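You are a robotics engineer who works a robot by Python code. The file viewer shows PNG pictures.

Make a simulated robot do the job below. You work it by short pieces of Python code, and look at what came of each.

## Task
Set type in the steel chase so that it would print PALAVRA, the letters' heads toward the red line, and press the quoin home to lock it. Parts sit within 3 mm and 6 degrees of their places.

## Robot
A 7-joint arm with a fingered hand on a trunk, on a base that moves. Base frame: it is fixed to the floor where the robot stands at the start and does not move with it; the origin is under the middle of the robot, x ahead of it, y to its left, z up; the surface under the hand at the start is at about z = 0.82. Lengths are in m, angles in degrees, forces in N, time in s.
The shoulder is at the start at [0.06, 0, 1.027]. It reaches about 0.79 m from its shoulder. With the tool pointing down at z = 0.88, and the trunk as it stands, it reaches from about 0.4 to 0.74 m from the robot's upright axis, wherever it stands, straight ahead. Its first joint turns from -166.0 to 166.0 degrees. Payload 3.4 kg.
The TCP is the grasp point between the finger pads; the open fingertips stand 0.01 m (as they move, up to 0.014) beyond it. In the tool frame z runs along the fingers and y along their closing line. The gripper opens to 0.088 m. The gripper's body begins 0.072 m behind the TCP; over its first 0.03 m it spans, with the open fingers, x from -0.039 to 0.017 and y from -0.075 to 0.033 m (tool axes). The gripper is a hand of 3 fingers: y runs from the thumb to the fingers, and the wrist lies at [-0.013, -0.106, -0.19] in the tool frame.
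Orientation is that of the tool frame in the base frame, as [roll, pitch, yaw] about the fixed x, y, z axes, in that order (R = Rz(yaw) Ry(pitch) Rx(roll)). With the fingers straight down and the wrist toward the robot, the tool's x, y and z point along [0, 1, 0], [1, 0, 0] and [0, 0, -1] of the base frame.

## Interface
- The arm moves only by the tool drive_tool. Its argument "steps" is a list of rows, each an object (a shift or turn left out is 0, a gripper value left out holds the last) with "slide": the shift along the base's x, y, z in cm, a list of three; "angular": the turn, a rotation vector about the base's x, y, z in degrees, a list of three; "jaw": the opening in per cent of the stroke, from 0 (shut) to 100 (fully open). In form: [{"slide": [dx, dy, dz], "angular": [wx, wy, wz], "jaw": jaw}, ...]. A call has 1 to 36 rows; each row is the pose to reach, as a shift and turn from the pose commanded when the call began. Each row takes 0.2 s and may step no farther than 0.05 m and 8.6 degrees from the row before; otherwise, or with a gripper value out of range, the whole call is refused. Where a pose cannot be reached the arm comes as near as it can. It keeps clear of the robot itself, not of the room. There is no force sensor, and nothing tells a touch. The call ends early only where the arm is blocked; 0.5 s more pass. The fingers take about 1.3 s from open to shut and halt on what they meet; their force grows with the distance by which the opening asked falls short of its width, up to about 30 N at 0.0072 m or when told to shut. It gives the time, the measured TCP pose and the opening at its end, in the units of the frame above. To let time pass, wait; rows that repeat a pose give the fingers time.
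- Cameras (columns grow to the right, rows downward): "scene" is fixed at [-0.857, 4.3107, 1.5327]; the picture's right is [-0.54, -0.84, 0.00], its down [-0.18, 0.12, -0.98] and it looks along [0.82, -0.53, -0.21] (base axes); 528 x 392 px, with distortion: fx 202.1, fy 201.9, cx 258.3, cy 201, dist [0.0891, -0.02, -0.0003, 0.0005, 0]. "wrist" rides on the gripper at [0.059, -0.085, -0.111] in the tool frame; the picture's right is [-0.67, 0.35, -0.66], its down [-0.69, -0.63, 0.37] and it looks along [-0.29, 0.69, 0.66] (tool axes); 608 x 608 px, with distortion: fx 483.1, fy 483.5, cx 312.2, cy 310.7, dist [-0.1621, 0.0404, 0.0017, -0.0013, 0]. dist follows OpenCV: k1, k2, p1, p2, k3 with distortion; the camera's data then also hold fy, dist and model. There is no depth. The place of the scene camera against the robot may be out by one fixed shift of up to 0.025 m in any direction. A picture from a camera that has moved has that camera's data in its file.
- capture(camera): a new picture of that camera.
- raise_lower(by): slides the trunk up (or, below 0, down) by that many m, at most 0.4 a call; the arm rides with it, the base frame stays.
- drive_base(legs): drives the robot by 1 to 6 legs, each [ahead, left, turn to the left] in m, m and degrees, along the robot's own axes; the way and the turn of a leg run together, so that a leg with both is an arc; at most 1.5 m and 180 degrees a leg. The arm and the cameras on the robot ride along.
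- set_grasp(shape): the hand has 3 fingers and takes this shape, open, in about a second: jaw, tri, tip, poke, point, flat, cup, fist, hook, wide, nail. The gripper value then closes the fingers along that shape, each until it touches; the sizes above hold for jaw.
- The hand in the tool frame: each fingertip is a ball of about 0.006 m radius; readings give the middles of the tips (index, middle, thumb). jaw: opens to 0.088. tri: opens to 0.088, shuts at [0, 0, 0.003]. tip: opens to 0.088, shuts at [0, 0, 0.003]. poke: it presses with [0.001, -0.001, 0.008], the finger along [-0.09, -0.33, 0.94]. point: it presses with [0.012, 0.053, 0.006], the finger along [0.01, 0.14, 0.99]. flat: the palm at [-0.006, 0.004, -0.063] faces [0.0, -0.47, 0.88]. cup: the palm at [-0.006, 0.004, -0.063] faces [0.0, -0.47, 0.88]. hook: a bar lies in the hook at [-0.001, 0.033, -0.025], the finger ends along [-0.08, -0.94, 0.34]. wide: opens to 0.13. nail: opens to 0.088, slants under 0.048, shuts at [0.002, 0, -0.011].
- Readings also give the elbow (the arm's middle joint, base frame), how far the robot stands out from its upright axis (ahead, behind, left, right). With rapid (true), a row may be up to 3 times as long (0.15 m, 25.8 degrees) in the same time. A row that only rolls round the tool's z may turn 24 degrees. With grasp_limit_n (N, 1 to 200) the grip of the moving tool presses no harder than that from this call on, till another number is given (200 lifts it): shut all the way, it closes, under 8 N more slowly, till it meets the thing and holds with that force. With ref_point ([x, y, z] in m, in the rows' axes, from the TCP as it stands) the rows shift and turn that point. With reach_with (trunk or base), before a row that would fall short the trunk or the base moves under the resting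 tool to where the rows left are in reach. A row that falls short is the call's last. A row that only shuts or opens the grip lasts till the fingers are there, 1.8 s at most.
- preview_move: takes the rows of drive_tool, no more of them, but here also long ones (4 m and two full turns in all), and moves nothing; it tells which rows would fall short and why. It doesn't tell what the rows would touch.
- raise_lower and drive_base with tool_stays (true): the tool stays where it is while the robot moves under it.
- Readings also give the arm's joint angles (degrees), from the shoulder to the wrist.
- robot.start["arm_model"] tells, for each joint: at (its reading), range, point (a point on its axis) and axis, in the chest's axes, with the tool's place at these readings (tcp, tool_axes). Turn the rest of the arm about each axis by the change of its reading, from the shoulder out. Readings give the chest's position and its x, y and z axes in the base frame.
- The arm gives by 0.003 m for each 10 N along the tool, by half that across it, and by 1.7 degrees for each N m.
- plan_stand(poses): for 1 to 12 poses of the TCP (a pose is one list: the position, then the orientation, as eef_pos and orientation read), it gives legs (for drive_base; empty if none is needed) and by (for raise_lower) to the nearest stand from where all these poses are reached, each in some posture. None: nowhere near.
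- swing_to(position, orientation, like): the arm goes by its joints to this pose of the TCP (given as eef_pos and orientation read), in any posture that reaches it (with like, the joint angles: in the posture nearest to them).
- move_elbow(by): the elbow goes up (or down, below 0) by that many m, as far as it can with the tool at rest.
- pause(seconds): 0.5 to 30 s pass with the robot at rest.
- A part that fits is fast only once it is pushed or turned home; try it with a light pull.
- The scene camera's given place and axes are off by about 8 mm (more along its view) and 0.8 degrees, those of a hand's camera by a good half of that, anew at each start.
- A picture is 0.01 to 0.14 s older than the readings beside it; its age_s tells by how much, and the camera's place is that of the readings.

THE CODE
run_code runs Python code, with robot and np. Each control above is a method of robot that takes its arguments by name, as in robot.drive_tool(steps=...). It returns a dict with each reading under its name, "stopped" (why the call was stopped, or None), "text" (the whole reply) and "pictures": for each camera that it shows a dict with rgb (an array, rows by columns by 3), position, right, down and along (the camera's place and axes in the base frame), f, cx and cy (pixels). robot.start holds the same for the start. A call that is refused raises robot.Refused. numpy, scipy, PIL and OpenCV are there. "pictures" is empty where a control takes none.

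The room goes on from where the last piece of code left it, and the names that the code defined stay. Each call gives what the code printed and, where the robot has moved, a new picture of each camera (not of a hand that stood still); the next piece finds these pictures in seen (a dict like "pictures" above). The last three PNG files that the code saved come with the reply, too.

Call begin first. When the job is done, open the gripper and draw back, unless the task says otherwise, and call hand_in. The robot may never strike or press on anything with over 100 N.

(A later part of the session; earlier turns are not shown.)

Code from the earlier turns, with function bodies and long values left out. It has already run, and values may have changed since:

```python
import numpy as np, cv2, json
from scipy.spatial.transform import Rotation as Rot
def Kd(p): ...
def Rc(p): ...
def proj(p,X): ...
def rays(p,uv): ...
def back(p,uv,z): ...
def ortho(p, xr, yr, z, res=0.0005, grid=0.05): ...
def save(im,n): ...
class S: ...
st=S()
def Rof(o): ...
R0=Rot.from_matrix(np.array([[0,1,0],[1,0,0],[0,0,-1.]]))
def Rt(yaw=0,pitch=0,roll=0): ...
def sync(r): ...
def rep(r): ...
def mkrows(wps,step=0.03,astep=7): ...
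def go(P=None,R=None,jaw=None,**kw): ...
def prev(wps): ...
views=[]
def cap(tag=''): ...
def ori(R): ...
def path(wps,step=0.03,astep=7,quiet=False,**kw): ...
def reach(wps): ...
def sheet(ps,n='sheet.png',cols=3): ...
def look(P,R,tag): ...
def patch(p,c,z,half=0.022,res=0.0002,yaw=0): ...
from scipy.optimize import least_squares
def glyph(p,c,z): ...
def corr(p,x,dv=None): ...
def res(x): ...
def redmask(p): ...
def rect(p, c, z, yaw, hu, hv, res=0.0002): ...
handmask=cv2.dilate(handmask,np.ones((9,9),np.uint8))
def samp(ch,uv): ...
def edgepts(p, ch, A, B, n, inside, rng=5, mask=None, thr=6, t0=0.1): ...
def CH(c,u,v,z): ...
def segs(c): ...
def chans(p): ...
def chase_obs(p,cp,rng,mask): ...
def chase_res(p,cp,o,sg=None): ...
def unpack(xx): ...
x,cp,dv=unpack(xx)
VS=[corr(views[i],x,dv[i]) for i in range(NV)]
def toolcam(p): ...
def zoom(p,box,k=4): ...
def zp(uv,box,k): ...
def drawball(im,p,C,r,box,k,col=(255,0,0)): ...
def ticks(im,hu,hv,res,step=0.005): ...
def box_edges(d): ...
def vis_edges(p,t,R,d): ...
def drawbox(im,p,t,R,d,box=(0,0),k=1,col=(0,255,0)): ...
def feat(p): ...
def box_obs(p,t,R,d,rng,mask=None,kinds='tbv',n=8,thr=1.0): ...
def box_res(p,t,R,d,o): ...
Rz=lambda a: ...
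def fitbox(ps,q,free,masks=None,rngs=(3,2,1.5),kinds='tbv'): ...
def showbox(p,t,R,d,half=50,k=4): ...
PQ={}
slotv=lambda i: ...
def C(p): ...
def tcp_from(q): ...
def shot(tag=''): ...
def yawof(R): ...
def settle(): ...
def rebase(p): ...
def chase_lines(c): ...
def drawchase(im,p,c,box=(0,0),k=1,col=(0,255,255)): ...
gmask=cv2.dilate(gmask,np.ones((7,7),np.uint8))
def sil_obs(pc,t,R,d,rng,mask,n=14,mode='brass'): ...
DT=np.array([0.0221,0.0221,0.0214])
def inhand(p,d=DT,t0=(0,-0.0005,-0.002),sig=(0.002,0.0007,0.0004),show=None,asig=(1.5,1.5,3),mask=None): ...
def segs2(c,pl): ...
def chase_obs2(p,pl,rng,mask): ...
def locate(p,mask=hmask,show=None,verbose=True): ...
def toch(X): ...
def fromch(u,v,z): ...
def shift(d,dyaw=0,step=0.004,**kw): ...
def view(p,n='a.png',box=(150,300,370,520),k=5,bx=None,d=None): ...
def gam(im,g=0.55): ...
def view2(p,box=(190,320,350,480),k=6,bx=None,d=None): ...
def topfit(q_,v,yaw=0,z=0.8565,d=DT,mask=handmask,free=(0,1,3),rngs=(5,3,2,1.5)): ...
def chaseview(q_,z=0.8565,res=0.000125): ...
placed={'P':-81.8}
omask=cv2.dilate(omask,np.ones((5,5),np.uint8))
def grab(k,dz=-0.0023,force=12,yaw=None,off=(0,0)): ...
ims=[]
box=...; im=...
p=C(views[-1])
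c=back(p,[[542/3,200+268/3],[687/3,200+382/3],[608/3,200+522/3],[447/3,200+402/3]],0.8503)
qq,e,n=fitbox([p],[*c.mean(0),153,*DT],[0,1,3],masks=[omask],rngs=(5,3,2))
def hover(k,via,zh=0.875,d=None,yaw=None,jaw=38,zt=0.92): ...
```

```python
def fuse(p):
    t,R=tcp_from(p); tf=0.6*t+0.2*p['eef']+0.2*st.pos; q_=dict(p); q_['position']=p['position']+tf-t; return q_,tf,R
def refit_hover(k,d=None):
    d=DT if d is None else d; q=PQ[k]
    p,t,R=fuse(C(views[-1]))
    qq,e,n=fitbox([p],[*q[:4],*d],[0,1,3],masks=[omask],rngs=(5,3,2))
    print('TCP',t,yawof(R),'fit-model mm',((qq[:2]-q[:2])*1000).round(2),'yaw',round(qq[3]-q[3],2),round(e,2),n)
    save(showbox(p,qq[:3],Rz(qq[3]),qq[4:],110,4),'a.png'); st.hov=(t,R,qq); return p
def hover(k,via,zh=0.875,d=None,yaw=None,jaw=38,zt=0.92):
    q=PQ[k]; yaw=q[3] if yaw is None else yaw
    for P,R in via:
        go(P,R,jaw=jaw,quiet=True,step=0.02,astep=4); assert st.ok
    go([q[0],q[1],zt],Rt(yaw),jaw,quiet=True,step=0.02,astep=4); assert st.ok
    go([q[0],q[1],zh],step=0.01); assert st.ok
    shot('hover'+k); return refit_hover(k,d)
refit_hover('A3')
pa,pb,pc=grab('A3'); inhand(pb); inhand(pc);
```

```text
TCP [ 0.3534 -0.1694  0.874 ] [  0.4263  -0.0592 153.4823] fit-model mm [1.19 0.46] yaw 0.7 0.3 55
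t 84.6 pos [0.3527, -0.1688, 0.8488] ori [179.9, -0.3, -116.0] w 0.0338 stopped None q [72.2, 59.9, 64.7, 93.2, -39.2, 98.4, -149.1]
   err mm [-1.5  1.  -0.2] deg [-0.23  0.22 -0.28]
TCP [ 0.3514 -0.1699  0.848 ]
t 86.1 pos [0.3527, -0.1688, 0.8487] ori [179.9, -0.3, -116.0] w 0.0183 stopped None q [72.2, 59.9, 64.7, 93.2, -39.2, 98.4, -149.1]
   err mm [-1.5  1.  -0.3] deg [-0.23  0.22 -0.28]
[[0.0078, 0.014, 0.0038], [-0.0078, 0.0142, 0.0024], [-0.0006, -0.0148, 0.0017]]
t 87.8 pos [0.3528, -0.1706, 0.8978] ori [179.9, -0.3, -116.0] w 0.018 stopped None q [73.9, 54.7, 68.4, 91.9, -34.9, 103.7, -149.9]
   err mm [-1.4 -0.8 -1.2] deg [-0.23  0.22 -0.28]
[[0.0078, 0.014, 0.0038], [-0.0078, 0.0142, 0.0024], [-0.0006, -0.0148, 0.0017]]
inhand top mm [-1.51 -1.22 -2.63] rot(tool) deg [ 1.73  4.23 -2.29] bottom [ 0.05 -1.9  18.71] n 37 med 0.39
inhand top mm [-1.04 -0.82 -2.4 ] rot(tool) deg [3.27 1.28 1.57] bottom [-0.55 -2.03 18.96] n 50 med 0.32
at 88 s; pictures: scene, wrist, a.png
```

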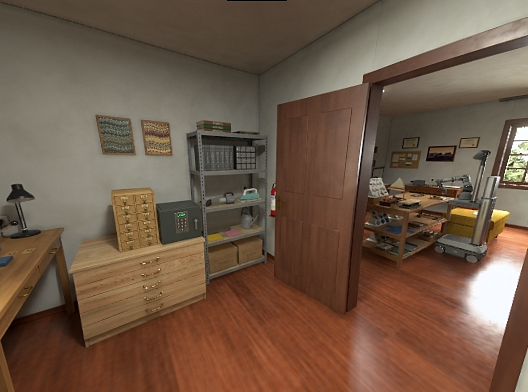

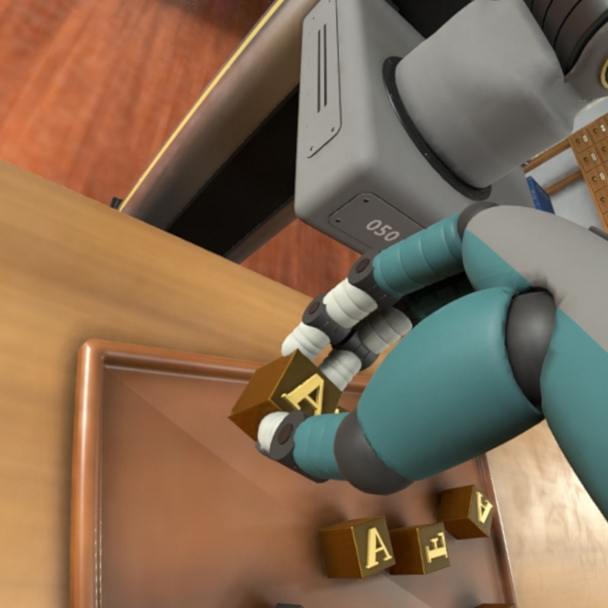

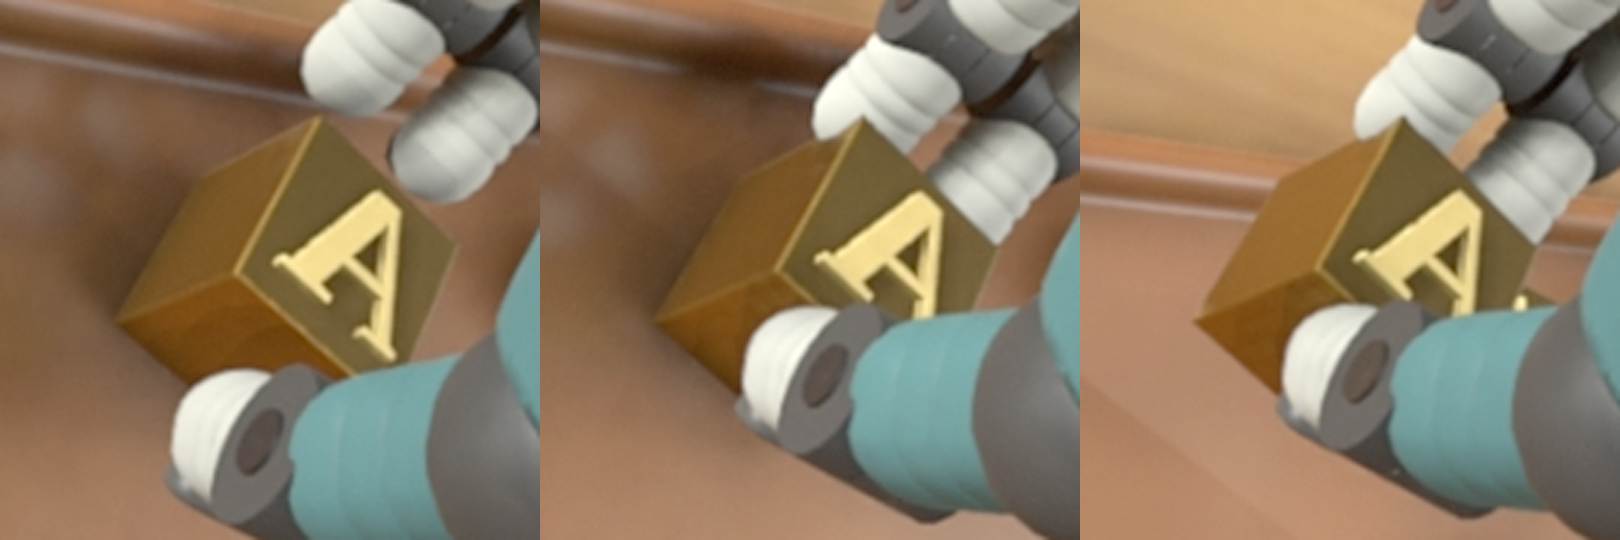

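```python
def inhand(p,d=DT,t0=(0,-0.0008,-0.0022),sig=(0.002,0.0007,0.0004),show=None,asig=(2,1.5,2),mask=None):
    pc=toolcam(p); pc.pop('feat',None); z=np.r_[t0,0,0,0.]; mask=gmask if mask is None else mask
    for rng in (6,4,3,3):
        Rb=Rot.from_rotvec(z[3:])*R0
        o=sil_obs(pc,z[:3],Rb,d,rng,mask)
        inner=[j for j,A,B,k,f in vis_edges(pc,z[:3],Rb,d) if min(f)>0]
        if rng<5: o=o+[a for a in box_obs(pc,z[:3],Rb,d,2.5,mask,n=12,thr=1.0) if a[0] in inner]
        f=lambda w:np.r_[box_res(pc,w[:3],Rot.from_rotvec(w[3:])*R0,d,o)/0.7,(w[:3]-t0)/np.array(sig),np.degrees(w[3:])/np.array(asig)]
        s_=least_squares(f,z,x_scale=[.001]*3+[.02]*3,loss='soft_l1',f_scale=1); z=s_.x
    Rb=Rot.from_rotvec(z[3:])*R0
    print('inhand top mm',(z[:3]*1000).round(2),'rot(tool) deg',np.degrees(z[3:]).round(2),'bottom',((z[:3]+Rb.apply([0,0,-d[2]]))*1000).round(2),'n',len(o),'med %.2f'%(np.median(np.abs(s_.fun[:len(o)]))*0.7))
    return z[:3],Rb
for v in views:
    if v['tag'] in('overP','P1'): inhand(v)
def carry(vt,via):
    go(np.r_[st.pos[:2],0.95],step=0.015,quiet=True); assert st.ok
    for P,R in via:
        go(P,R,quiet=True,step=0.02,astep=4); assert st.ok
    go(fromch(1.5,vt,930),Rt(cp[2]),quiet=True,step=0.02,astep=4); assert st.ok
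    go(fromch(1.5,vt,884),step=0.008); assert st.ok
    return status('over')
def status(tag,d=None,**kw):
    d=DT if d is None else d
    p=shot(tag); q_,t,R=locate(p); bx=inhand(p,d,**kw); st.loc=(q_,t,R,bx)
    b=toch(t+R.apply(bx[0]+bx[1].apply([0,0,-d[2]])))*1000; Rw=Rz(-cp[2])*R*bx[1]
    print('block bottom uvz',b.round(2),'rpy',Rw.as_euler('xyz',degrees=True).round(2)); st.b=b; st.byaw=Rw.as_euler('xyz',degrees=True)[2]
    return view2(q_,bx=bx,d=d)
im=carry(placed['P']+22+2.5,[([0.46,-0.13,0.95],Rt(90)),([0.55,-0.12,0.95],Rt(30))]); save(im,'a.png')
```

```text
inhand top mm [ 0.74 -1.44 -3.31] rot(tool) deg [ 1.74 -1.27 -0.74] bottom [ 0.26 -2.09 18.07] n 80 med 0.29
inhand top mm [ 0.48 -0.98 -2.39] rot(tool) deg [ 2.26 -0.6   0.29] bottom [ 0.26 -1.83 19.  ] n 81 med 0.34
t 101.6 pos [0.6345, -0.1366, 0.8834] ori [179.8, -0.2, 73.2] w 0.0166 stopped None q [20.0, 41.5, 8.5, 79.2, -15.9, 23.0, 14.0]
   err mm [-0.  -0.6 -0.6] deg [ 0.13 -0.25  0.08]
locate: dTCP mm [ 0.36  0.92 -0.81] n [26 25  0  0  0  0  0  0 19  7  0] med 0.09 TCP uvz [  1.5  -56.52 884.26] rpy [ 0.27 -0.2   0.14]
inhand top mm [-0.3  -1.74 -2.24] rot(tool) deg [-0.19  0.83  1.13] bottom [ 0.   -1.67 19.16] n 79 med 0.24
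block bottom uvz [ -0.1  -56.43 865.09] rpy [ 1.1  -0.38 -0.99]
at 102 s; pictures: scene, wrist, a.png
```

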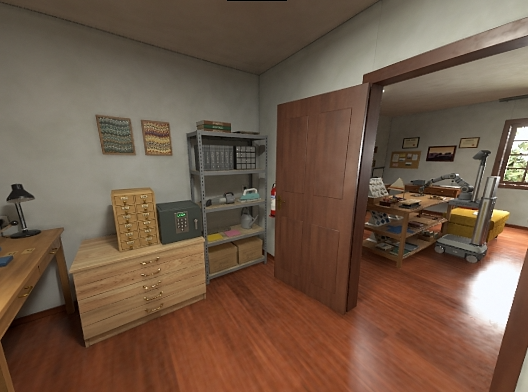

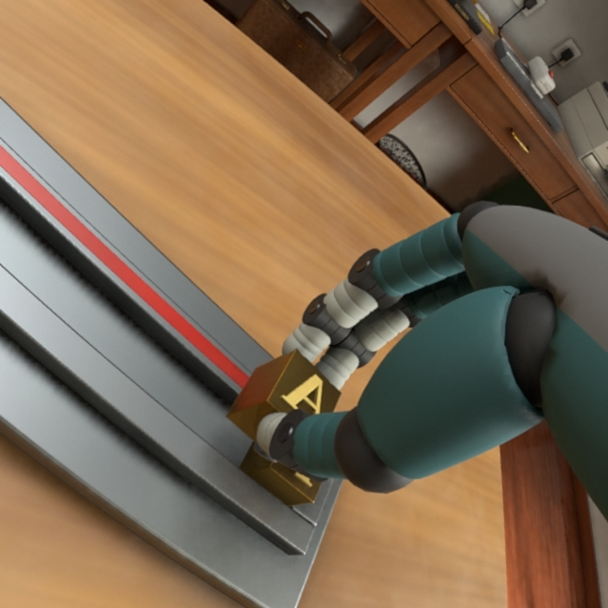

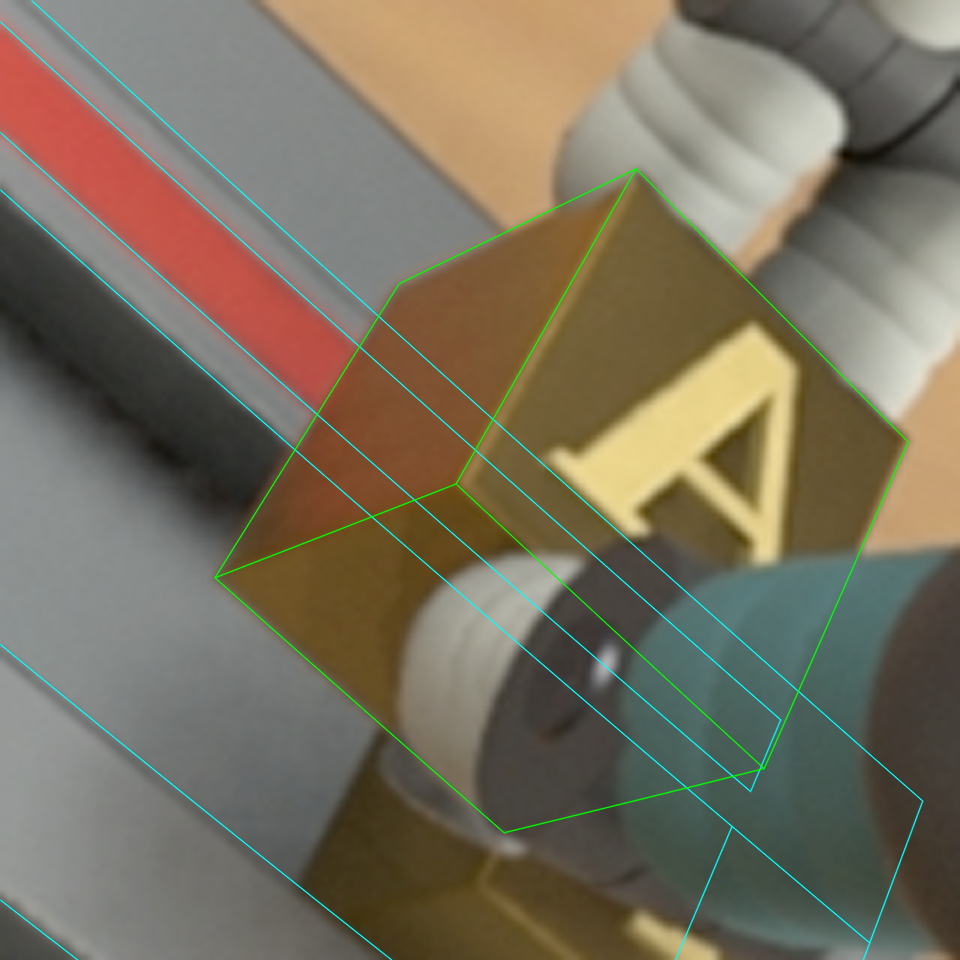

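```python
def approach(vt,zb=846.6,ut=0.0,d=None,**kw):
    shift(np.array([ut,vt,zb])-st.b,-0.7*st.byaw,step=0.004,quiet=True); assert st.ok
    return status('mouth',d,**kw)
def enter(vt,zb=841.5,ut=0.0,d=None,**kw):
    dd=np.array([ut,vt,zb])-st.b; w=lambda a:Rz(cp[2]).apply(np.array(a)/1000)
    path([(st.pos+w([dd[0],dd[1],0]),Rz(-0.5*st.byaw)*st.R,None,0.0005),(st.pos+w(dd),None,None,0.0008)],quiet=True); assert st.ok
    p=shot('in'); q_,t,R=locate(p); st.loc2=(q_,t,R); print(st.r['fingertips'],st.r['grip_width'])
    return view2(q_,bx=st.loc[3],d=d)
vt=placed['P']+22+2.3
i1=approach(vt)
save(i1,'a.png')
```

```text
locate: dTCP mm [1.64 0.06 0.42] n [27 25  0  0  0  0  0  0 20  7  0] med 0.10 TCP uvz [  0.73 -57.65 865.27] rpy [ 0.19 -0.16  0.58]
inhand top mm [ 0.36 -2.72 -3.67] rot(tool) deg [1.98 0.8  1.58] bottom [ 0.67 -3.45 17.72] n 75 med 0.32
block bottom uvz [ -2.69 -56.96 847.55] rpy [ 0.97  1.84 -0.98]
at 103 s; pictures: scene, wrist, a.png
```

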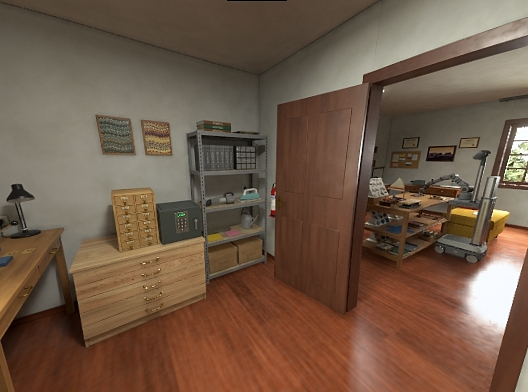

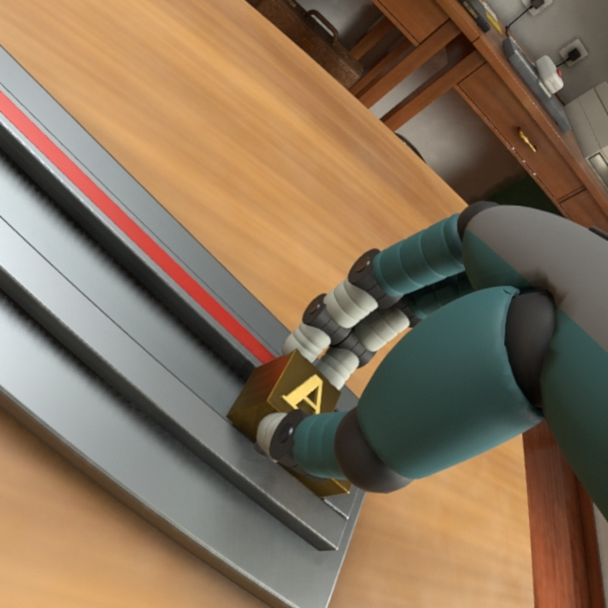

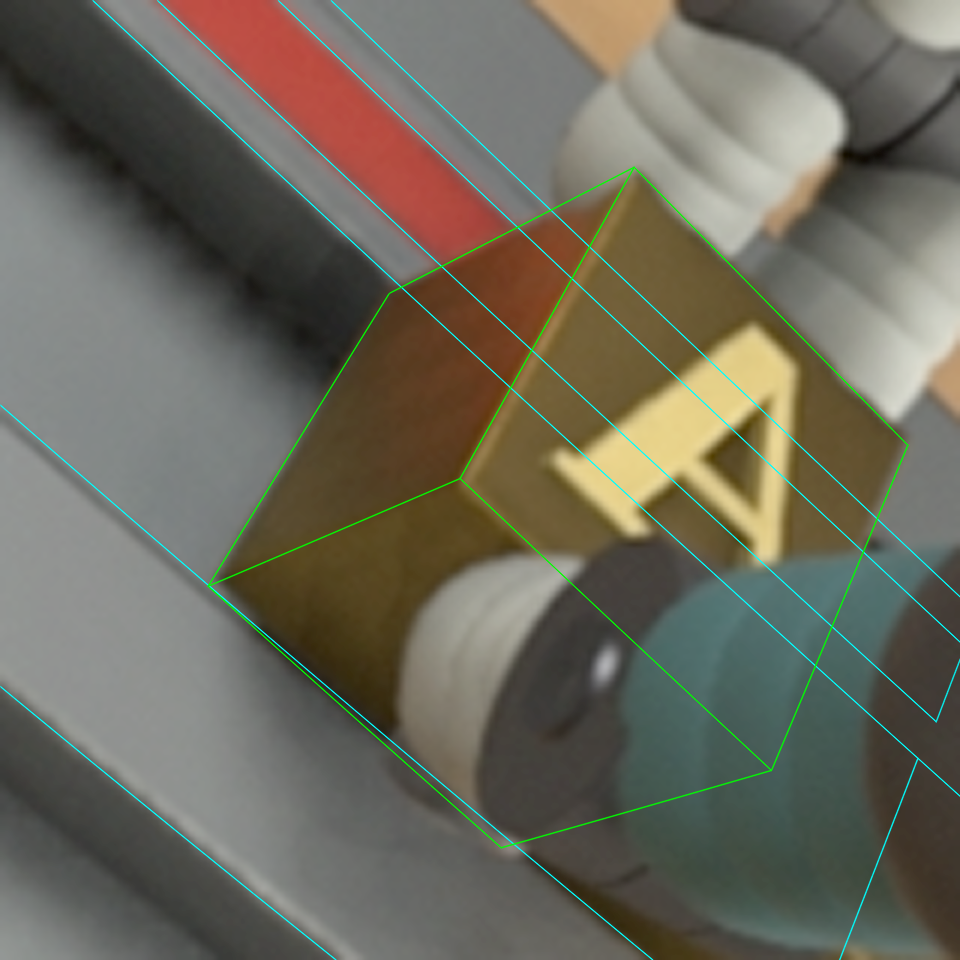

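```python
def glyphshift(pa,pb,box=(283,368,328,408)):
    x0,y0,x1,y1=box; a=pa['rgb'][y0:y1,x0:x1,1].astype(np.float32); b=pb['rgb'][y0-8:y1+8,x0-8:x1+8,1].astype(np.float32)
    a=cv2.resize(a,None,fx=4,fy=4,interpolation=cv2.INTER_CUBIC); b=cv2.resize(b,None,fx=4,fy=4,interpolation=cv2.INTER_CUBIC)
    m=cv2.matchTemplate(b,a,cv2.TM_CCOEFF_NORMED); _,mx,_,l=cv2.minMaxLoc(m); return np.array(l)/4-8,round(mx,2)
def status(tag,d=None,refit=False,**kw):
    d=DT if d is None else d
    p=shot(tag); q_,t,R=locate(p)
    if refit: st.bx=inhand(p,d,**kw); st.ref=p
    else: print('in-hand shift px',glyphshift(st.ref,p),'w',st.r['grip_width'])
    bx=st.bx; st.loc=(q_,t,R,bx)
    b=toch(t+R.apply(bx[0]+bx[1].apply([0,0,-d[2]])))*1000; Rw=Rz(-cp[2])*R*bx[1]
    print('   block bottom uvz',b.round(2),'rpy',Rw.as_euler('xyz',degrees=True).round(2)); st.b=b; st.byaw=Rw.as_euler('xyz',degrees=True)[2]
    return view2(q_,bx=bx,d=d)
st.ref=views[-2]; st.bx=inhand(st.ref)
shift([0.9,0.1,0],0.2,quiet=True)
i1=status('mouth'); save(i1,'a.png')
```

```text
inhand top mm [-0.3  -1.74 -2.24] rot(tool) deg [-0.19  0.83  1.13] bottom [ 0.   -1.67 19.16] n 79 med 0.24
locate: dTCP mm [ 1.54  0.51 -0.01] n [27 26  0  0  0  0  0  0 20  7  0] med 0.10 TCP uvz [  0.87 -57.13 865.04] rpy [ 0.21 -0.14  0.62]
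in-hand shift px (array([0., 0.]), 1.0) w 0.0166
   block bottom uvz [ -0.74 -57.07 845.87] rpy [ 1.04 -0.33 -0.51]
at 103 s; pictures: scene, wrist, a.png
```

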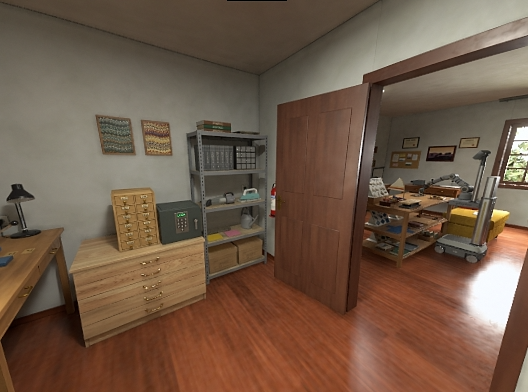

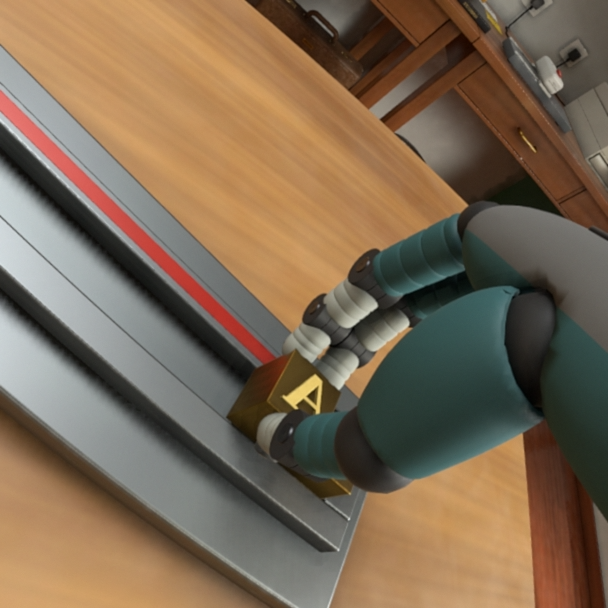

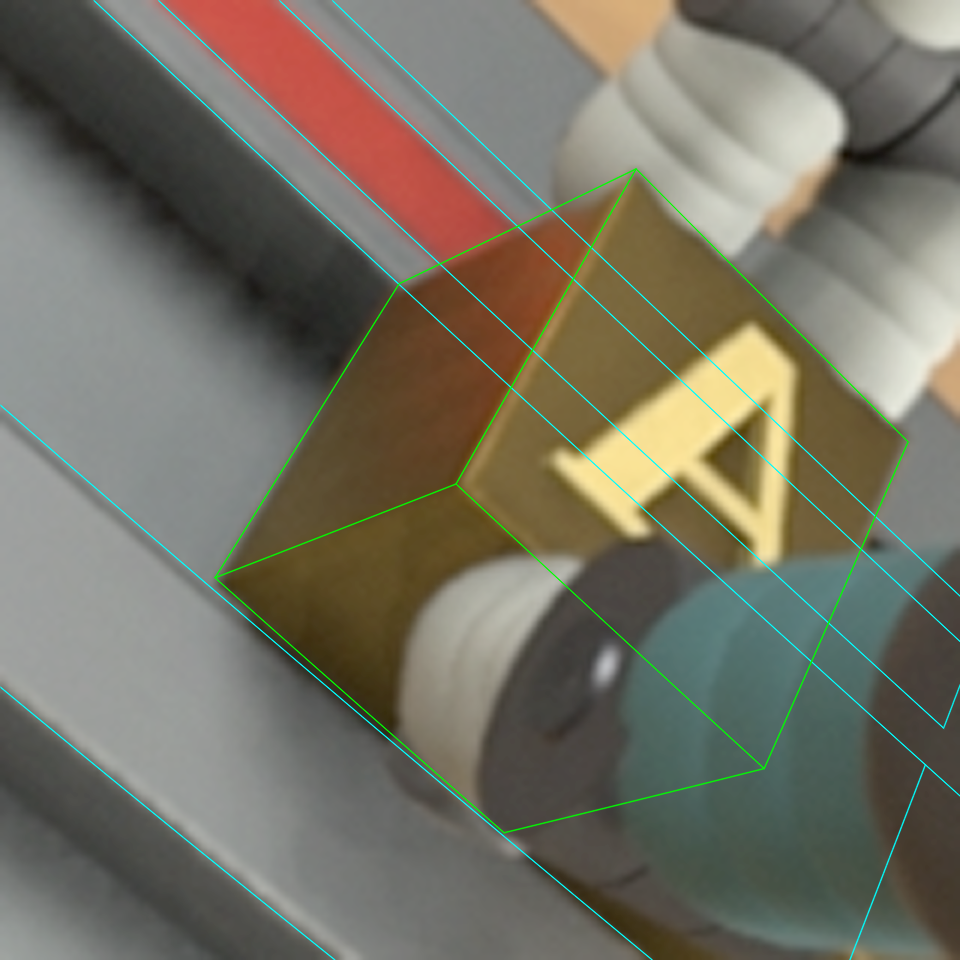

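```python
def reapproach(dd,dyaw=0,up=4):
    w=lambda a:Rz(cp[2]).apply(np.array(a)/1000); P=st.pos+w(dd)
    path([(P+[0,0,up/1000],Rz(dyaw)*st.R,None,0.003),(P,None,None,0.0015)],quiet=True); assert st.ok
reapproach([0,0,0.5])
i1=status('mouth'); save(i1,'a.png')
```

```text
locate: dTCP mm [1.26 0.5  0.4 ] n [27 25  0  0  0  0  0  0 20  7  0] med 0.09 TCP uvz [  2.12 -57.89 866.36] rpy [ 0.21 -0.32  0.62]
in-hand shift px (array([ 0.25, -0.25]), 1.0) w 0.0166
   block bottom uvz [  0.55 -57.84 847.19] rpy [ 1.04 -0.5  -0.51]
at 105 s; pictures: scene, wrist, a.png
```

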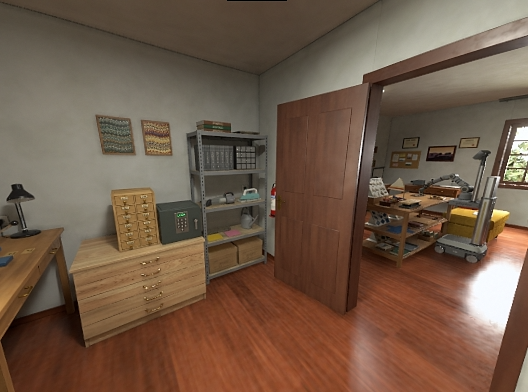

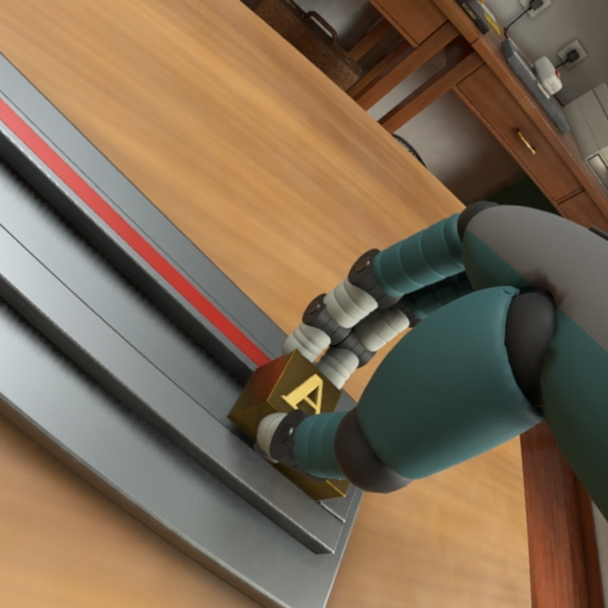

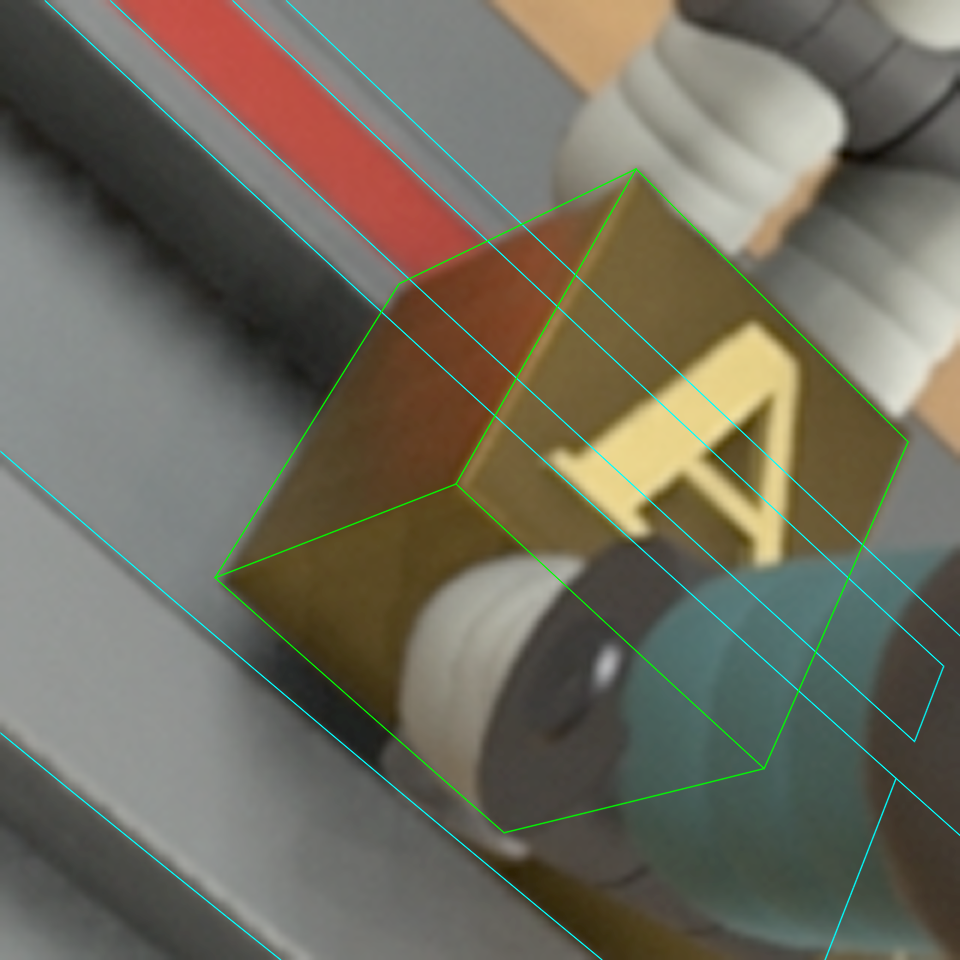

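```python
shift([-0.3,0,-1.8],step=0.0009,quiet=True); i1=status('m2')
shift([0,0,-2.5],step=0.0009,quiet=True); i2=status('m3')
sheet([i1,i2],'a.png',2)
```

```text
locate: dTCP mm [1.18 0.38 0.44] n [27 25  0  0  0  0  0  0 20  7  0] med 0.08 TCP uvz [  2.2  -57.78 866.11] rpy [ 0.22 -0.41  0.63]
in-hand shift px (array([0.75, 0.  ]), 1.0) w 0.0157
   block bottom uvz [  0.67 -57.72 846.94] rpy [ 1.06 -0.59 -0.5 ]
locate: dTCP mm [ 0.9   0.16 -0.16] n [27 25  0  0  0  0  0  0 20  7  0] med 0.10 TCP uvz [  1.7  -57.68 865.65] rpy [ 0.28 -0.53  0.66]
in-hand shift px (array([1.5, 0. ]), 0.99) w 0.0162
   block bottom uvz [  0.21 -57.6  846.48] rpy [ 1.12 -0.71 -0.47]
at 106 s; pictures: scene, wrist, a.png
```

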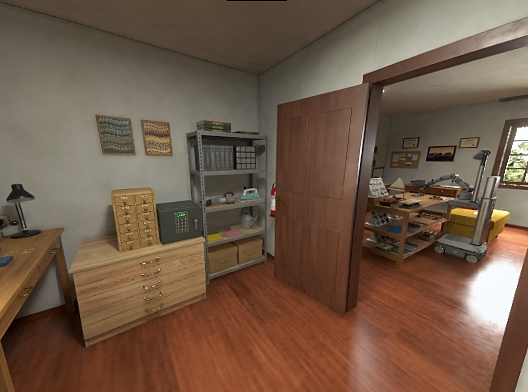

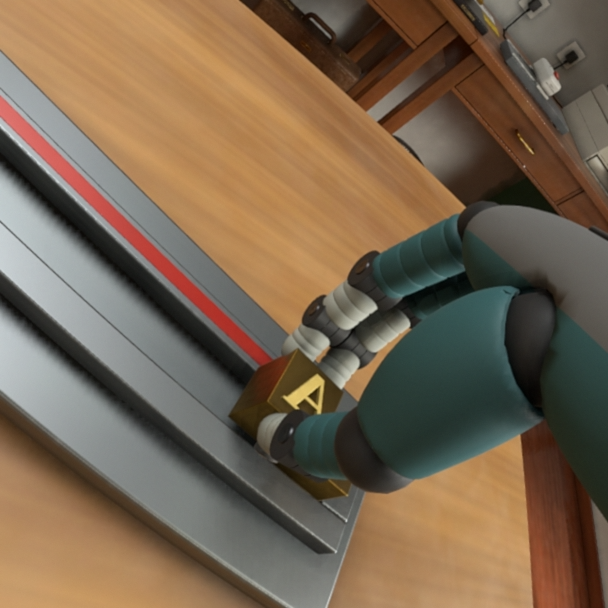

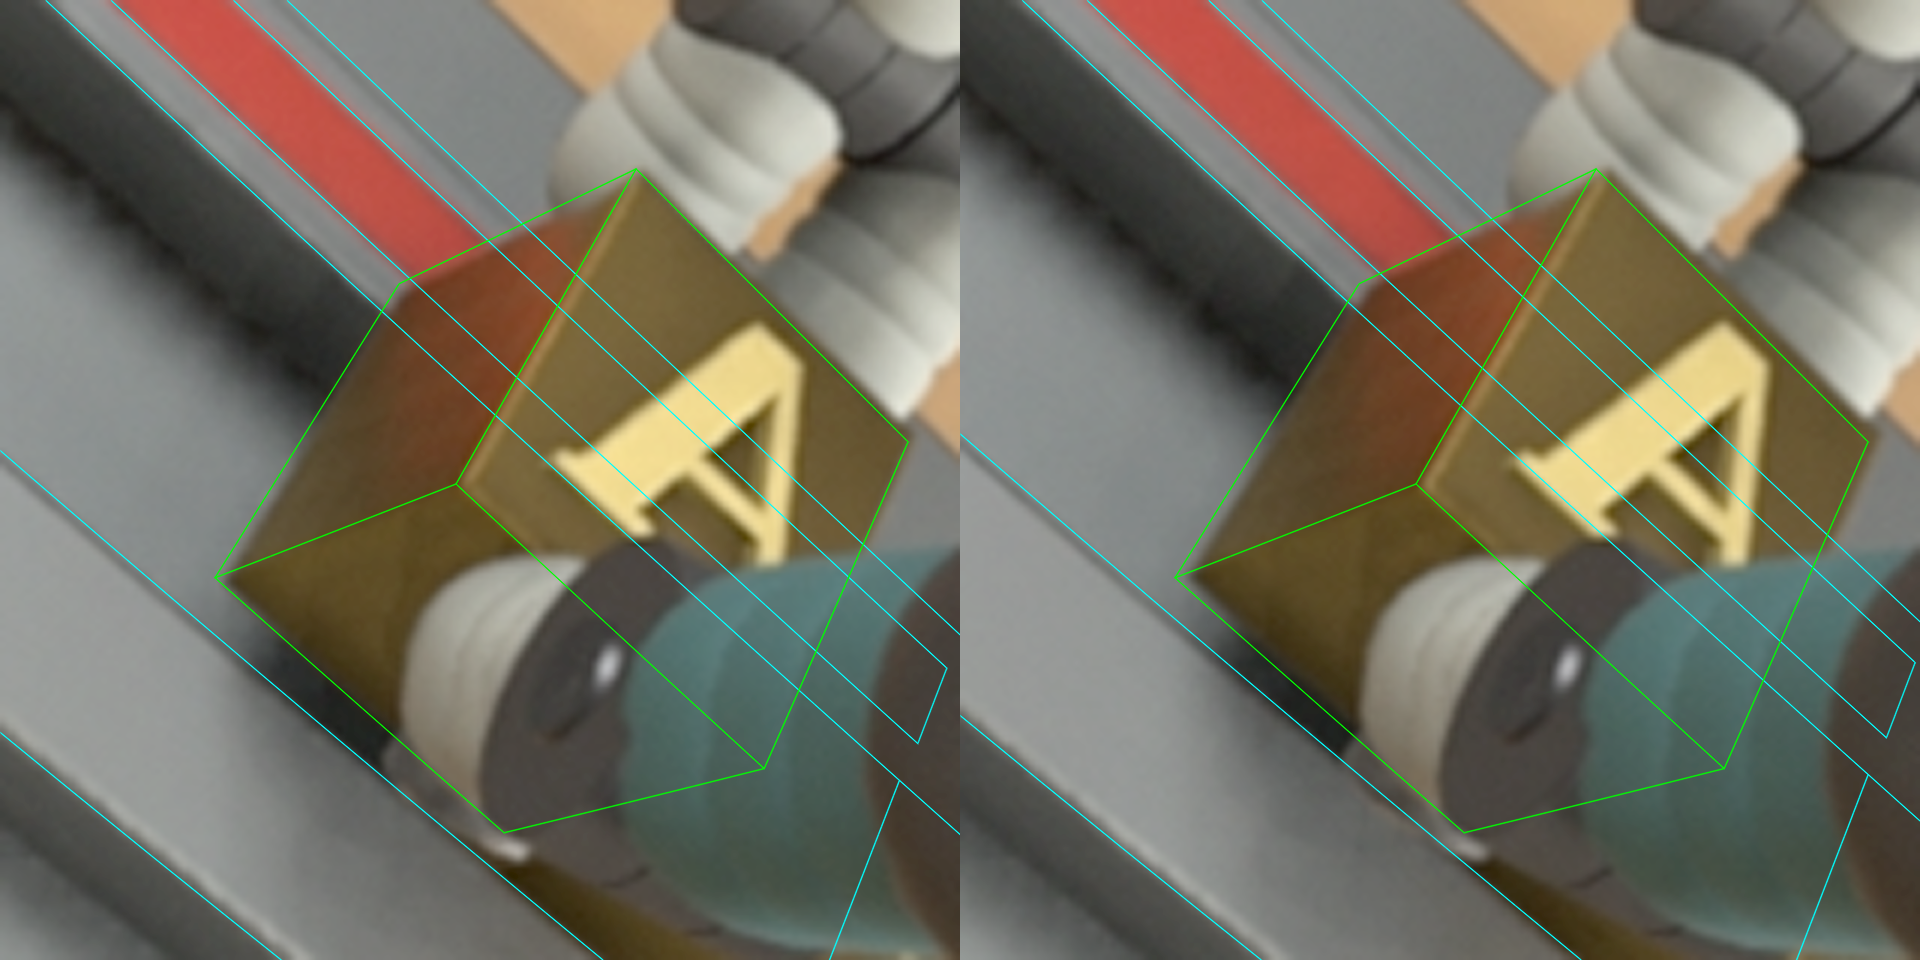

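```python
shift([0,0,9],step=0.002,quiet=True)
shift([-1.5,0.7,0],step=0.002,quiet=True)
shift([0,0,-3.5],step=0.0012,quiet=True)
i1=status('m4'); save(i1,'a.png')
```

```text
locate: dTCP mm [1.59 0.66 0.43] n [27 26  0  0  0  0  0  0 20  7  0] med 0.04 TCP uvz [  0.51 -57.31 867.07] rpy [ 0.31 -0.19  0.69]
in-hand shift px (array([0.25, 0.25]), 1.0) w 0.0159
   block bottom uvz [ -1.09 -57.23 847.9 ] rpy [ 1.15 -0.37 -0.44]
at 109 s; pictures: scene, wrist, a.png
```

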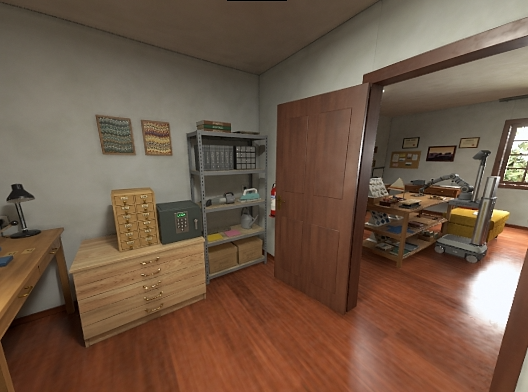

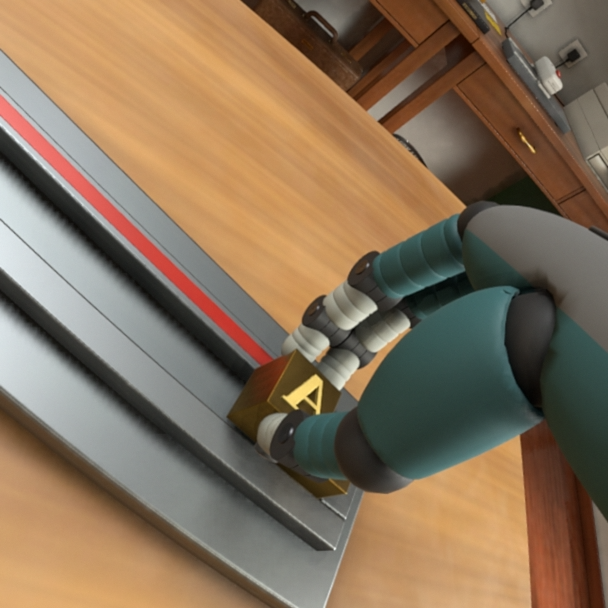

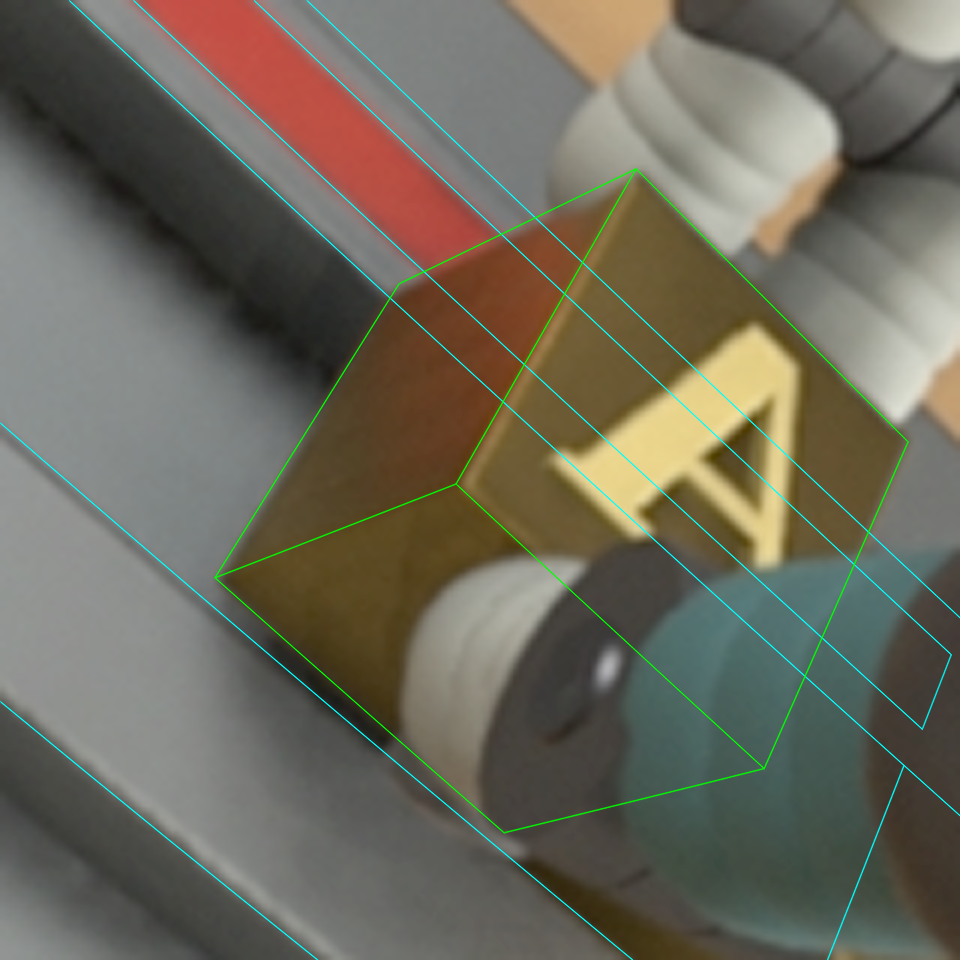

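```python
shift([-0.1,0,-3.2],step=0.0009,quiet=True); i1=status('m5'); save(i1,'a.png')
```

```text
locate: dTCP mm [ 1.81  0.29 -0.45] n [27 26  0  0  0  0  0  0 20  7  0] med 0.10 TCP uvz [  0.59 -56.68 864.63] rpy [ 0.15 -0.22  0.56]
in-hand shift px (array([0.25, 0.25]), 1.0) w 0.0159
   block bottom uvz [ -1.   -56.64 845.47] rpy [ 0.99 -0.4  -0.57]
at 110 s; pictures: scene, wrist, a.png
```

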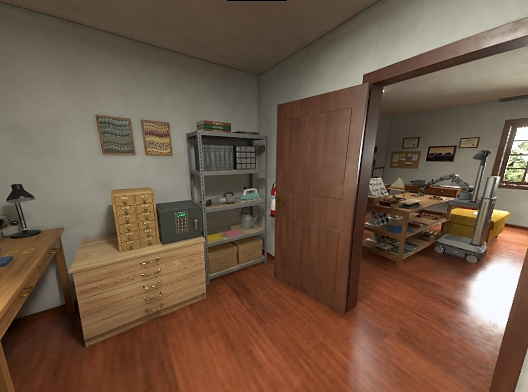

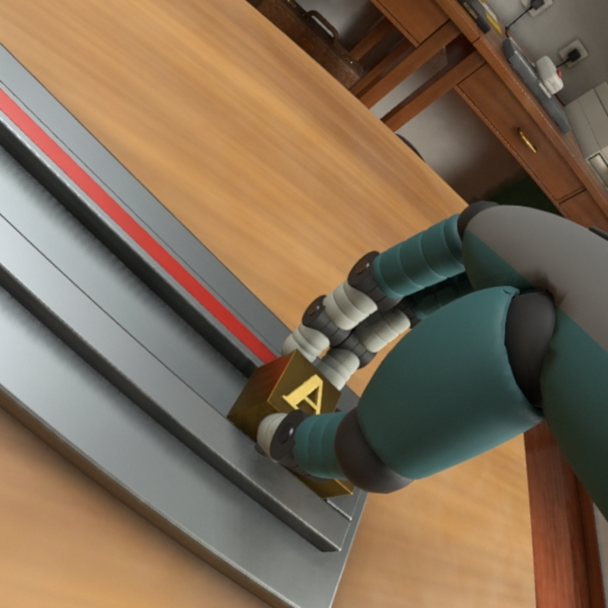

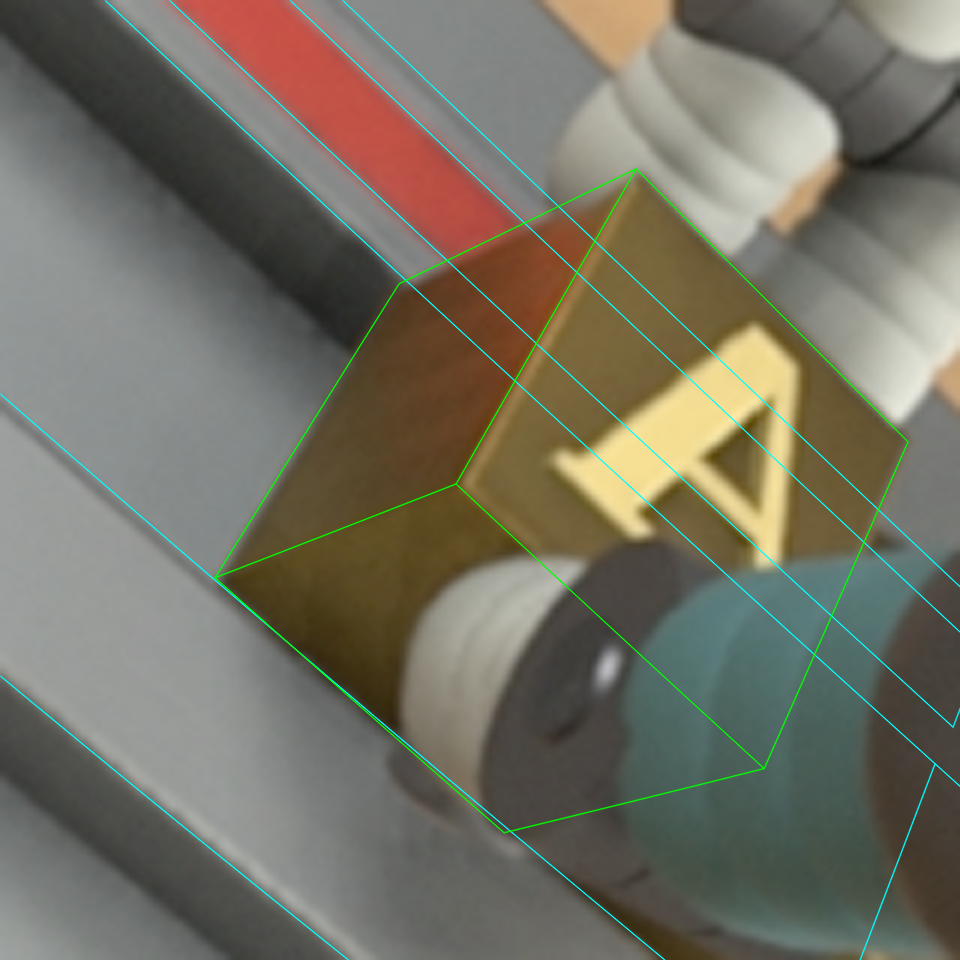

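```python
shift([0,0,-3.0],step=0.001,quiet=True); i1=status('m6'); save(i1,'a.png')
```

```text
locate: dTCP mm [1.73 0.9  0.36] n [27 26  0  0  0  0  0  0 20  6  0] med 0.09 TCP uvz [  0.66 -57.62 860.9 ] rpy [ 0.31 -0.19  0.67]
in-hand shift px (array([1.25, 1.  ]), 0.98) w 0.016
   block bottom uvz [ -0.94 -57.53 841.73] rpy [ 1.14 -0.37 -0.46]
at 111 s; pictures: scene, wrist, a.png
```

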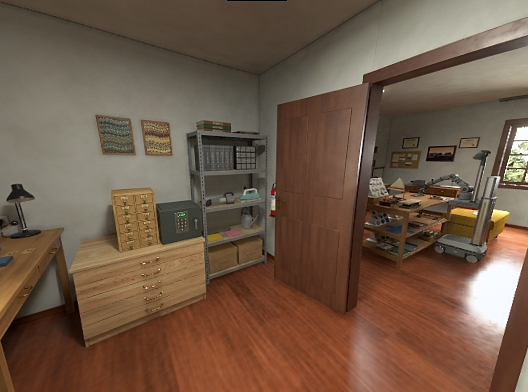

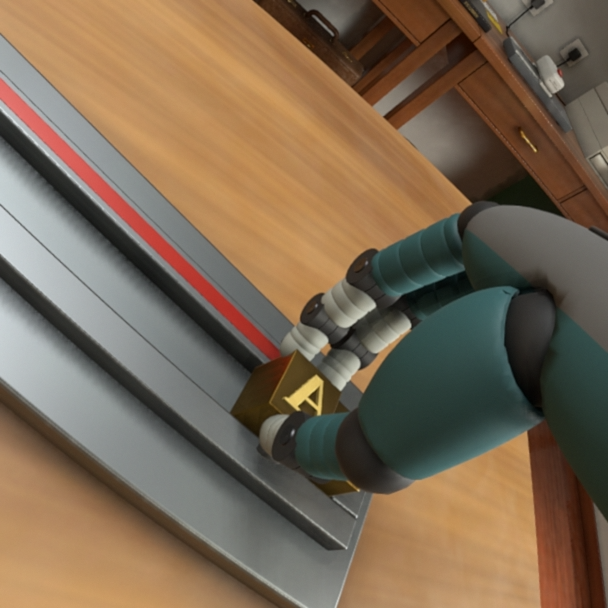

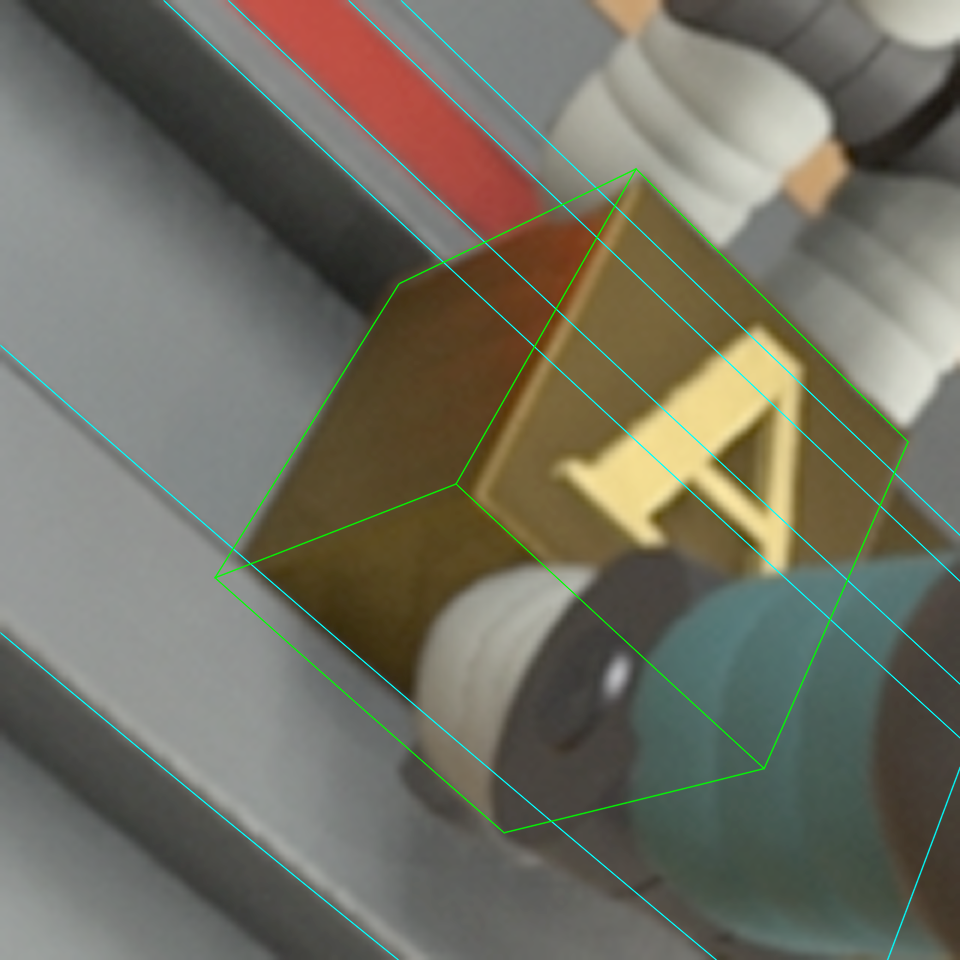

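```python
shift([0,0,-4.2],step=0.0011,quiet=True); i1=status('m7')
shift([0,-1.8,0],step=0.0006,quiet=True); i2=status('m8')
def release():
    go(st.pos,st.R,jaw=36,quiet=True); print('w',st.r['grip_width'])
    shift([0,0,30],step=0.006,quiet=True)
def check(vs,vc=-90):
    path([(st.pos+[0,0,0.02],None),(fromch(-35,vc,930),Rt(cp[2],18),100)],step=0.02,astep=4,quiet=True); robot.pause(seconds=1.0)
    p=shot('chk'); q_,t,R=locate(p,handmask)
    for v in vs: topfit(q_,v,z=0.857)
    st.chk=q_; return chaseview(q_,0.857)
release()
i3=check([-81.8,-59.6])
sheet([i1,i2],'a.png',2); save(i3,'b.png')
```

```text
locate: dTCP mm [ 1.59 -0.48  1.43] n [28 26  0  0  0  0  0  0 19  6  0] med 0.07 TCP uvz [  0.93 -56.92 857.31] rpy [ 0.23 -0.26  0.62]
in-hand shift px (array([1. , 0.5]), 0.99) w 0.0159
   block bottom uvz [ -0.64 -56.86 838.15] rpy [ 1.06 -0.45 -0.51]
locate: dTCP mm [1.57 0.69 0.19] n [27 26  0  0  0  0  0  0 20  6  0] med 0.08 TCP uvz [  0.31 -58.46 857.31] rpy [ 0.2  -0.15  0.57]
in-hand shift px (array([ 0.75, -0.5 ]), 0.99) w 0.016
   block bottom uvz [ -1.3  -58.4  838.14] rpy [ 1.03 -0.33 -0.56]
w 0.0298
locate: dTCP mm [1.17 0.35 0.27] n [40 30  0  2  0  0  0  0 29 14  0] med 0.07 TCP uvz [-36.07 -89.86 928.88] rpy [ 0.01 17.85 -0.11]
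u 0.19 v -81.82 z 857.0 yaw -0.2 err 0.26 n 27
u 0.54 v -59.70 z 857.0 yaw 0.2 err 0.15 n 24
at 119 s; pictures: scene, wrist, a.png, b.png
```

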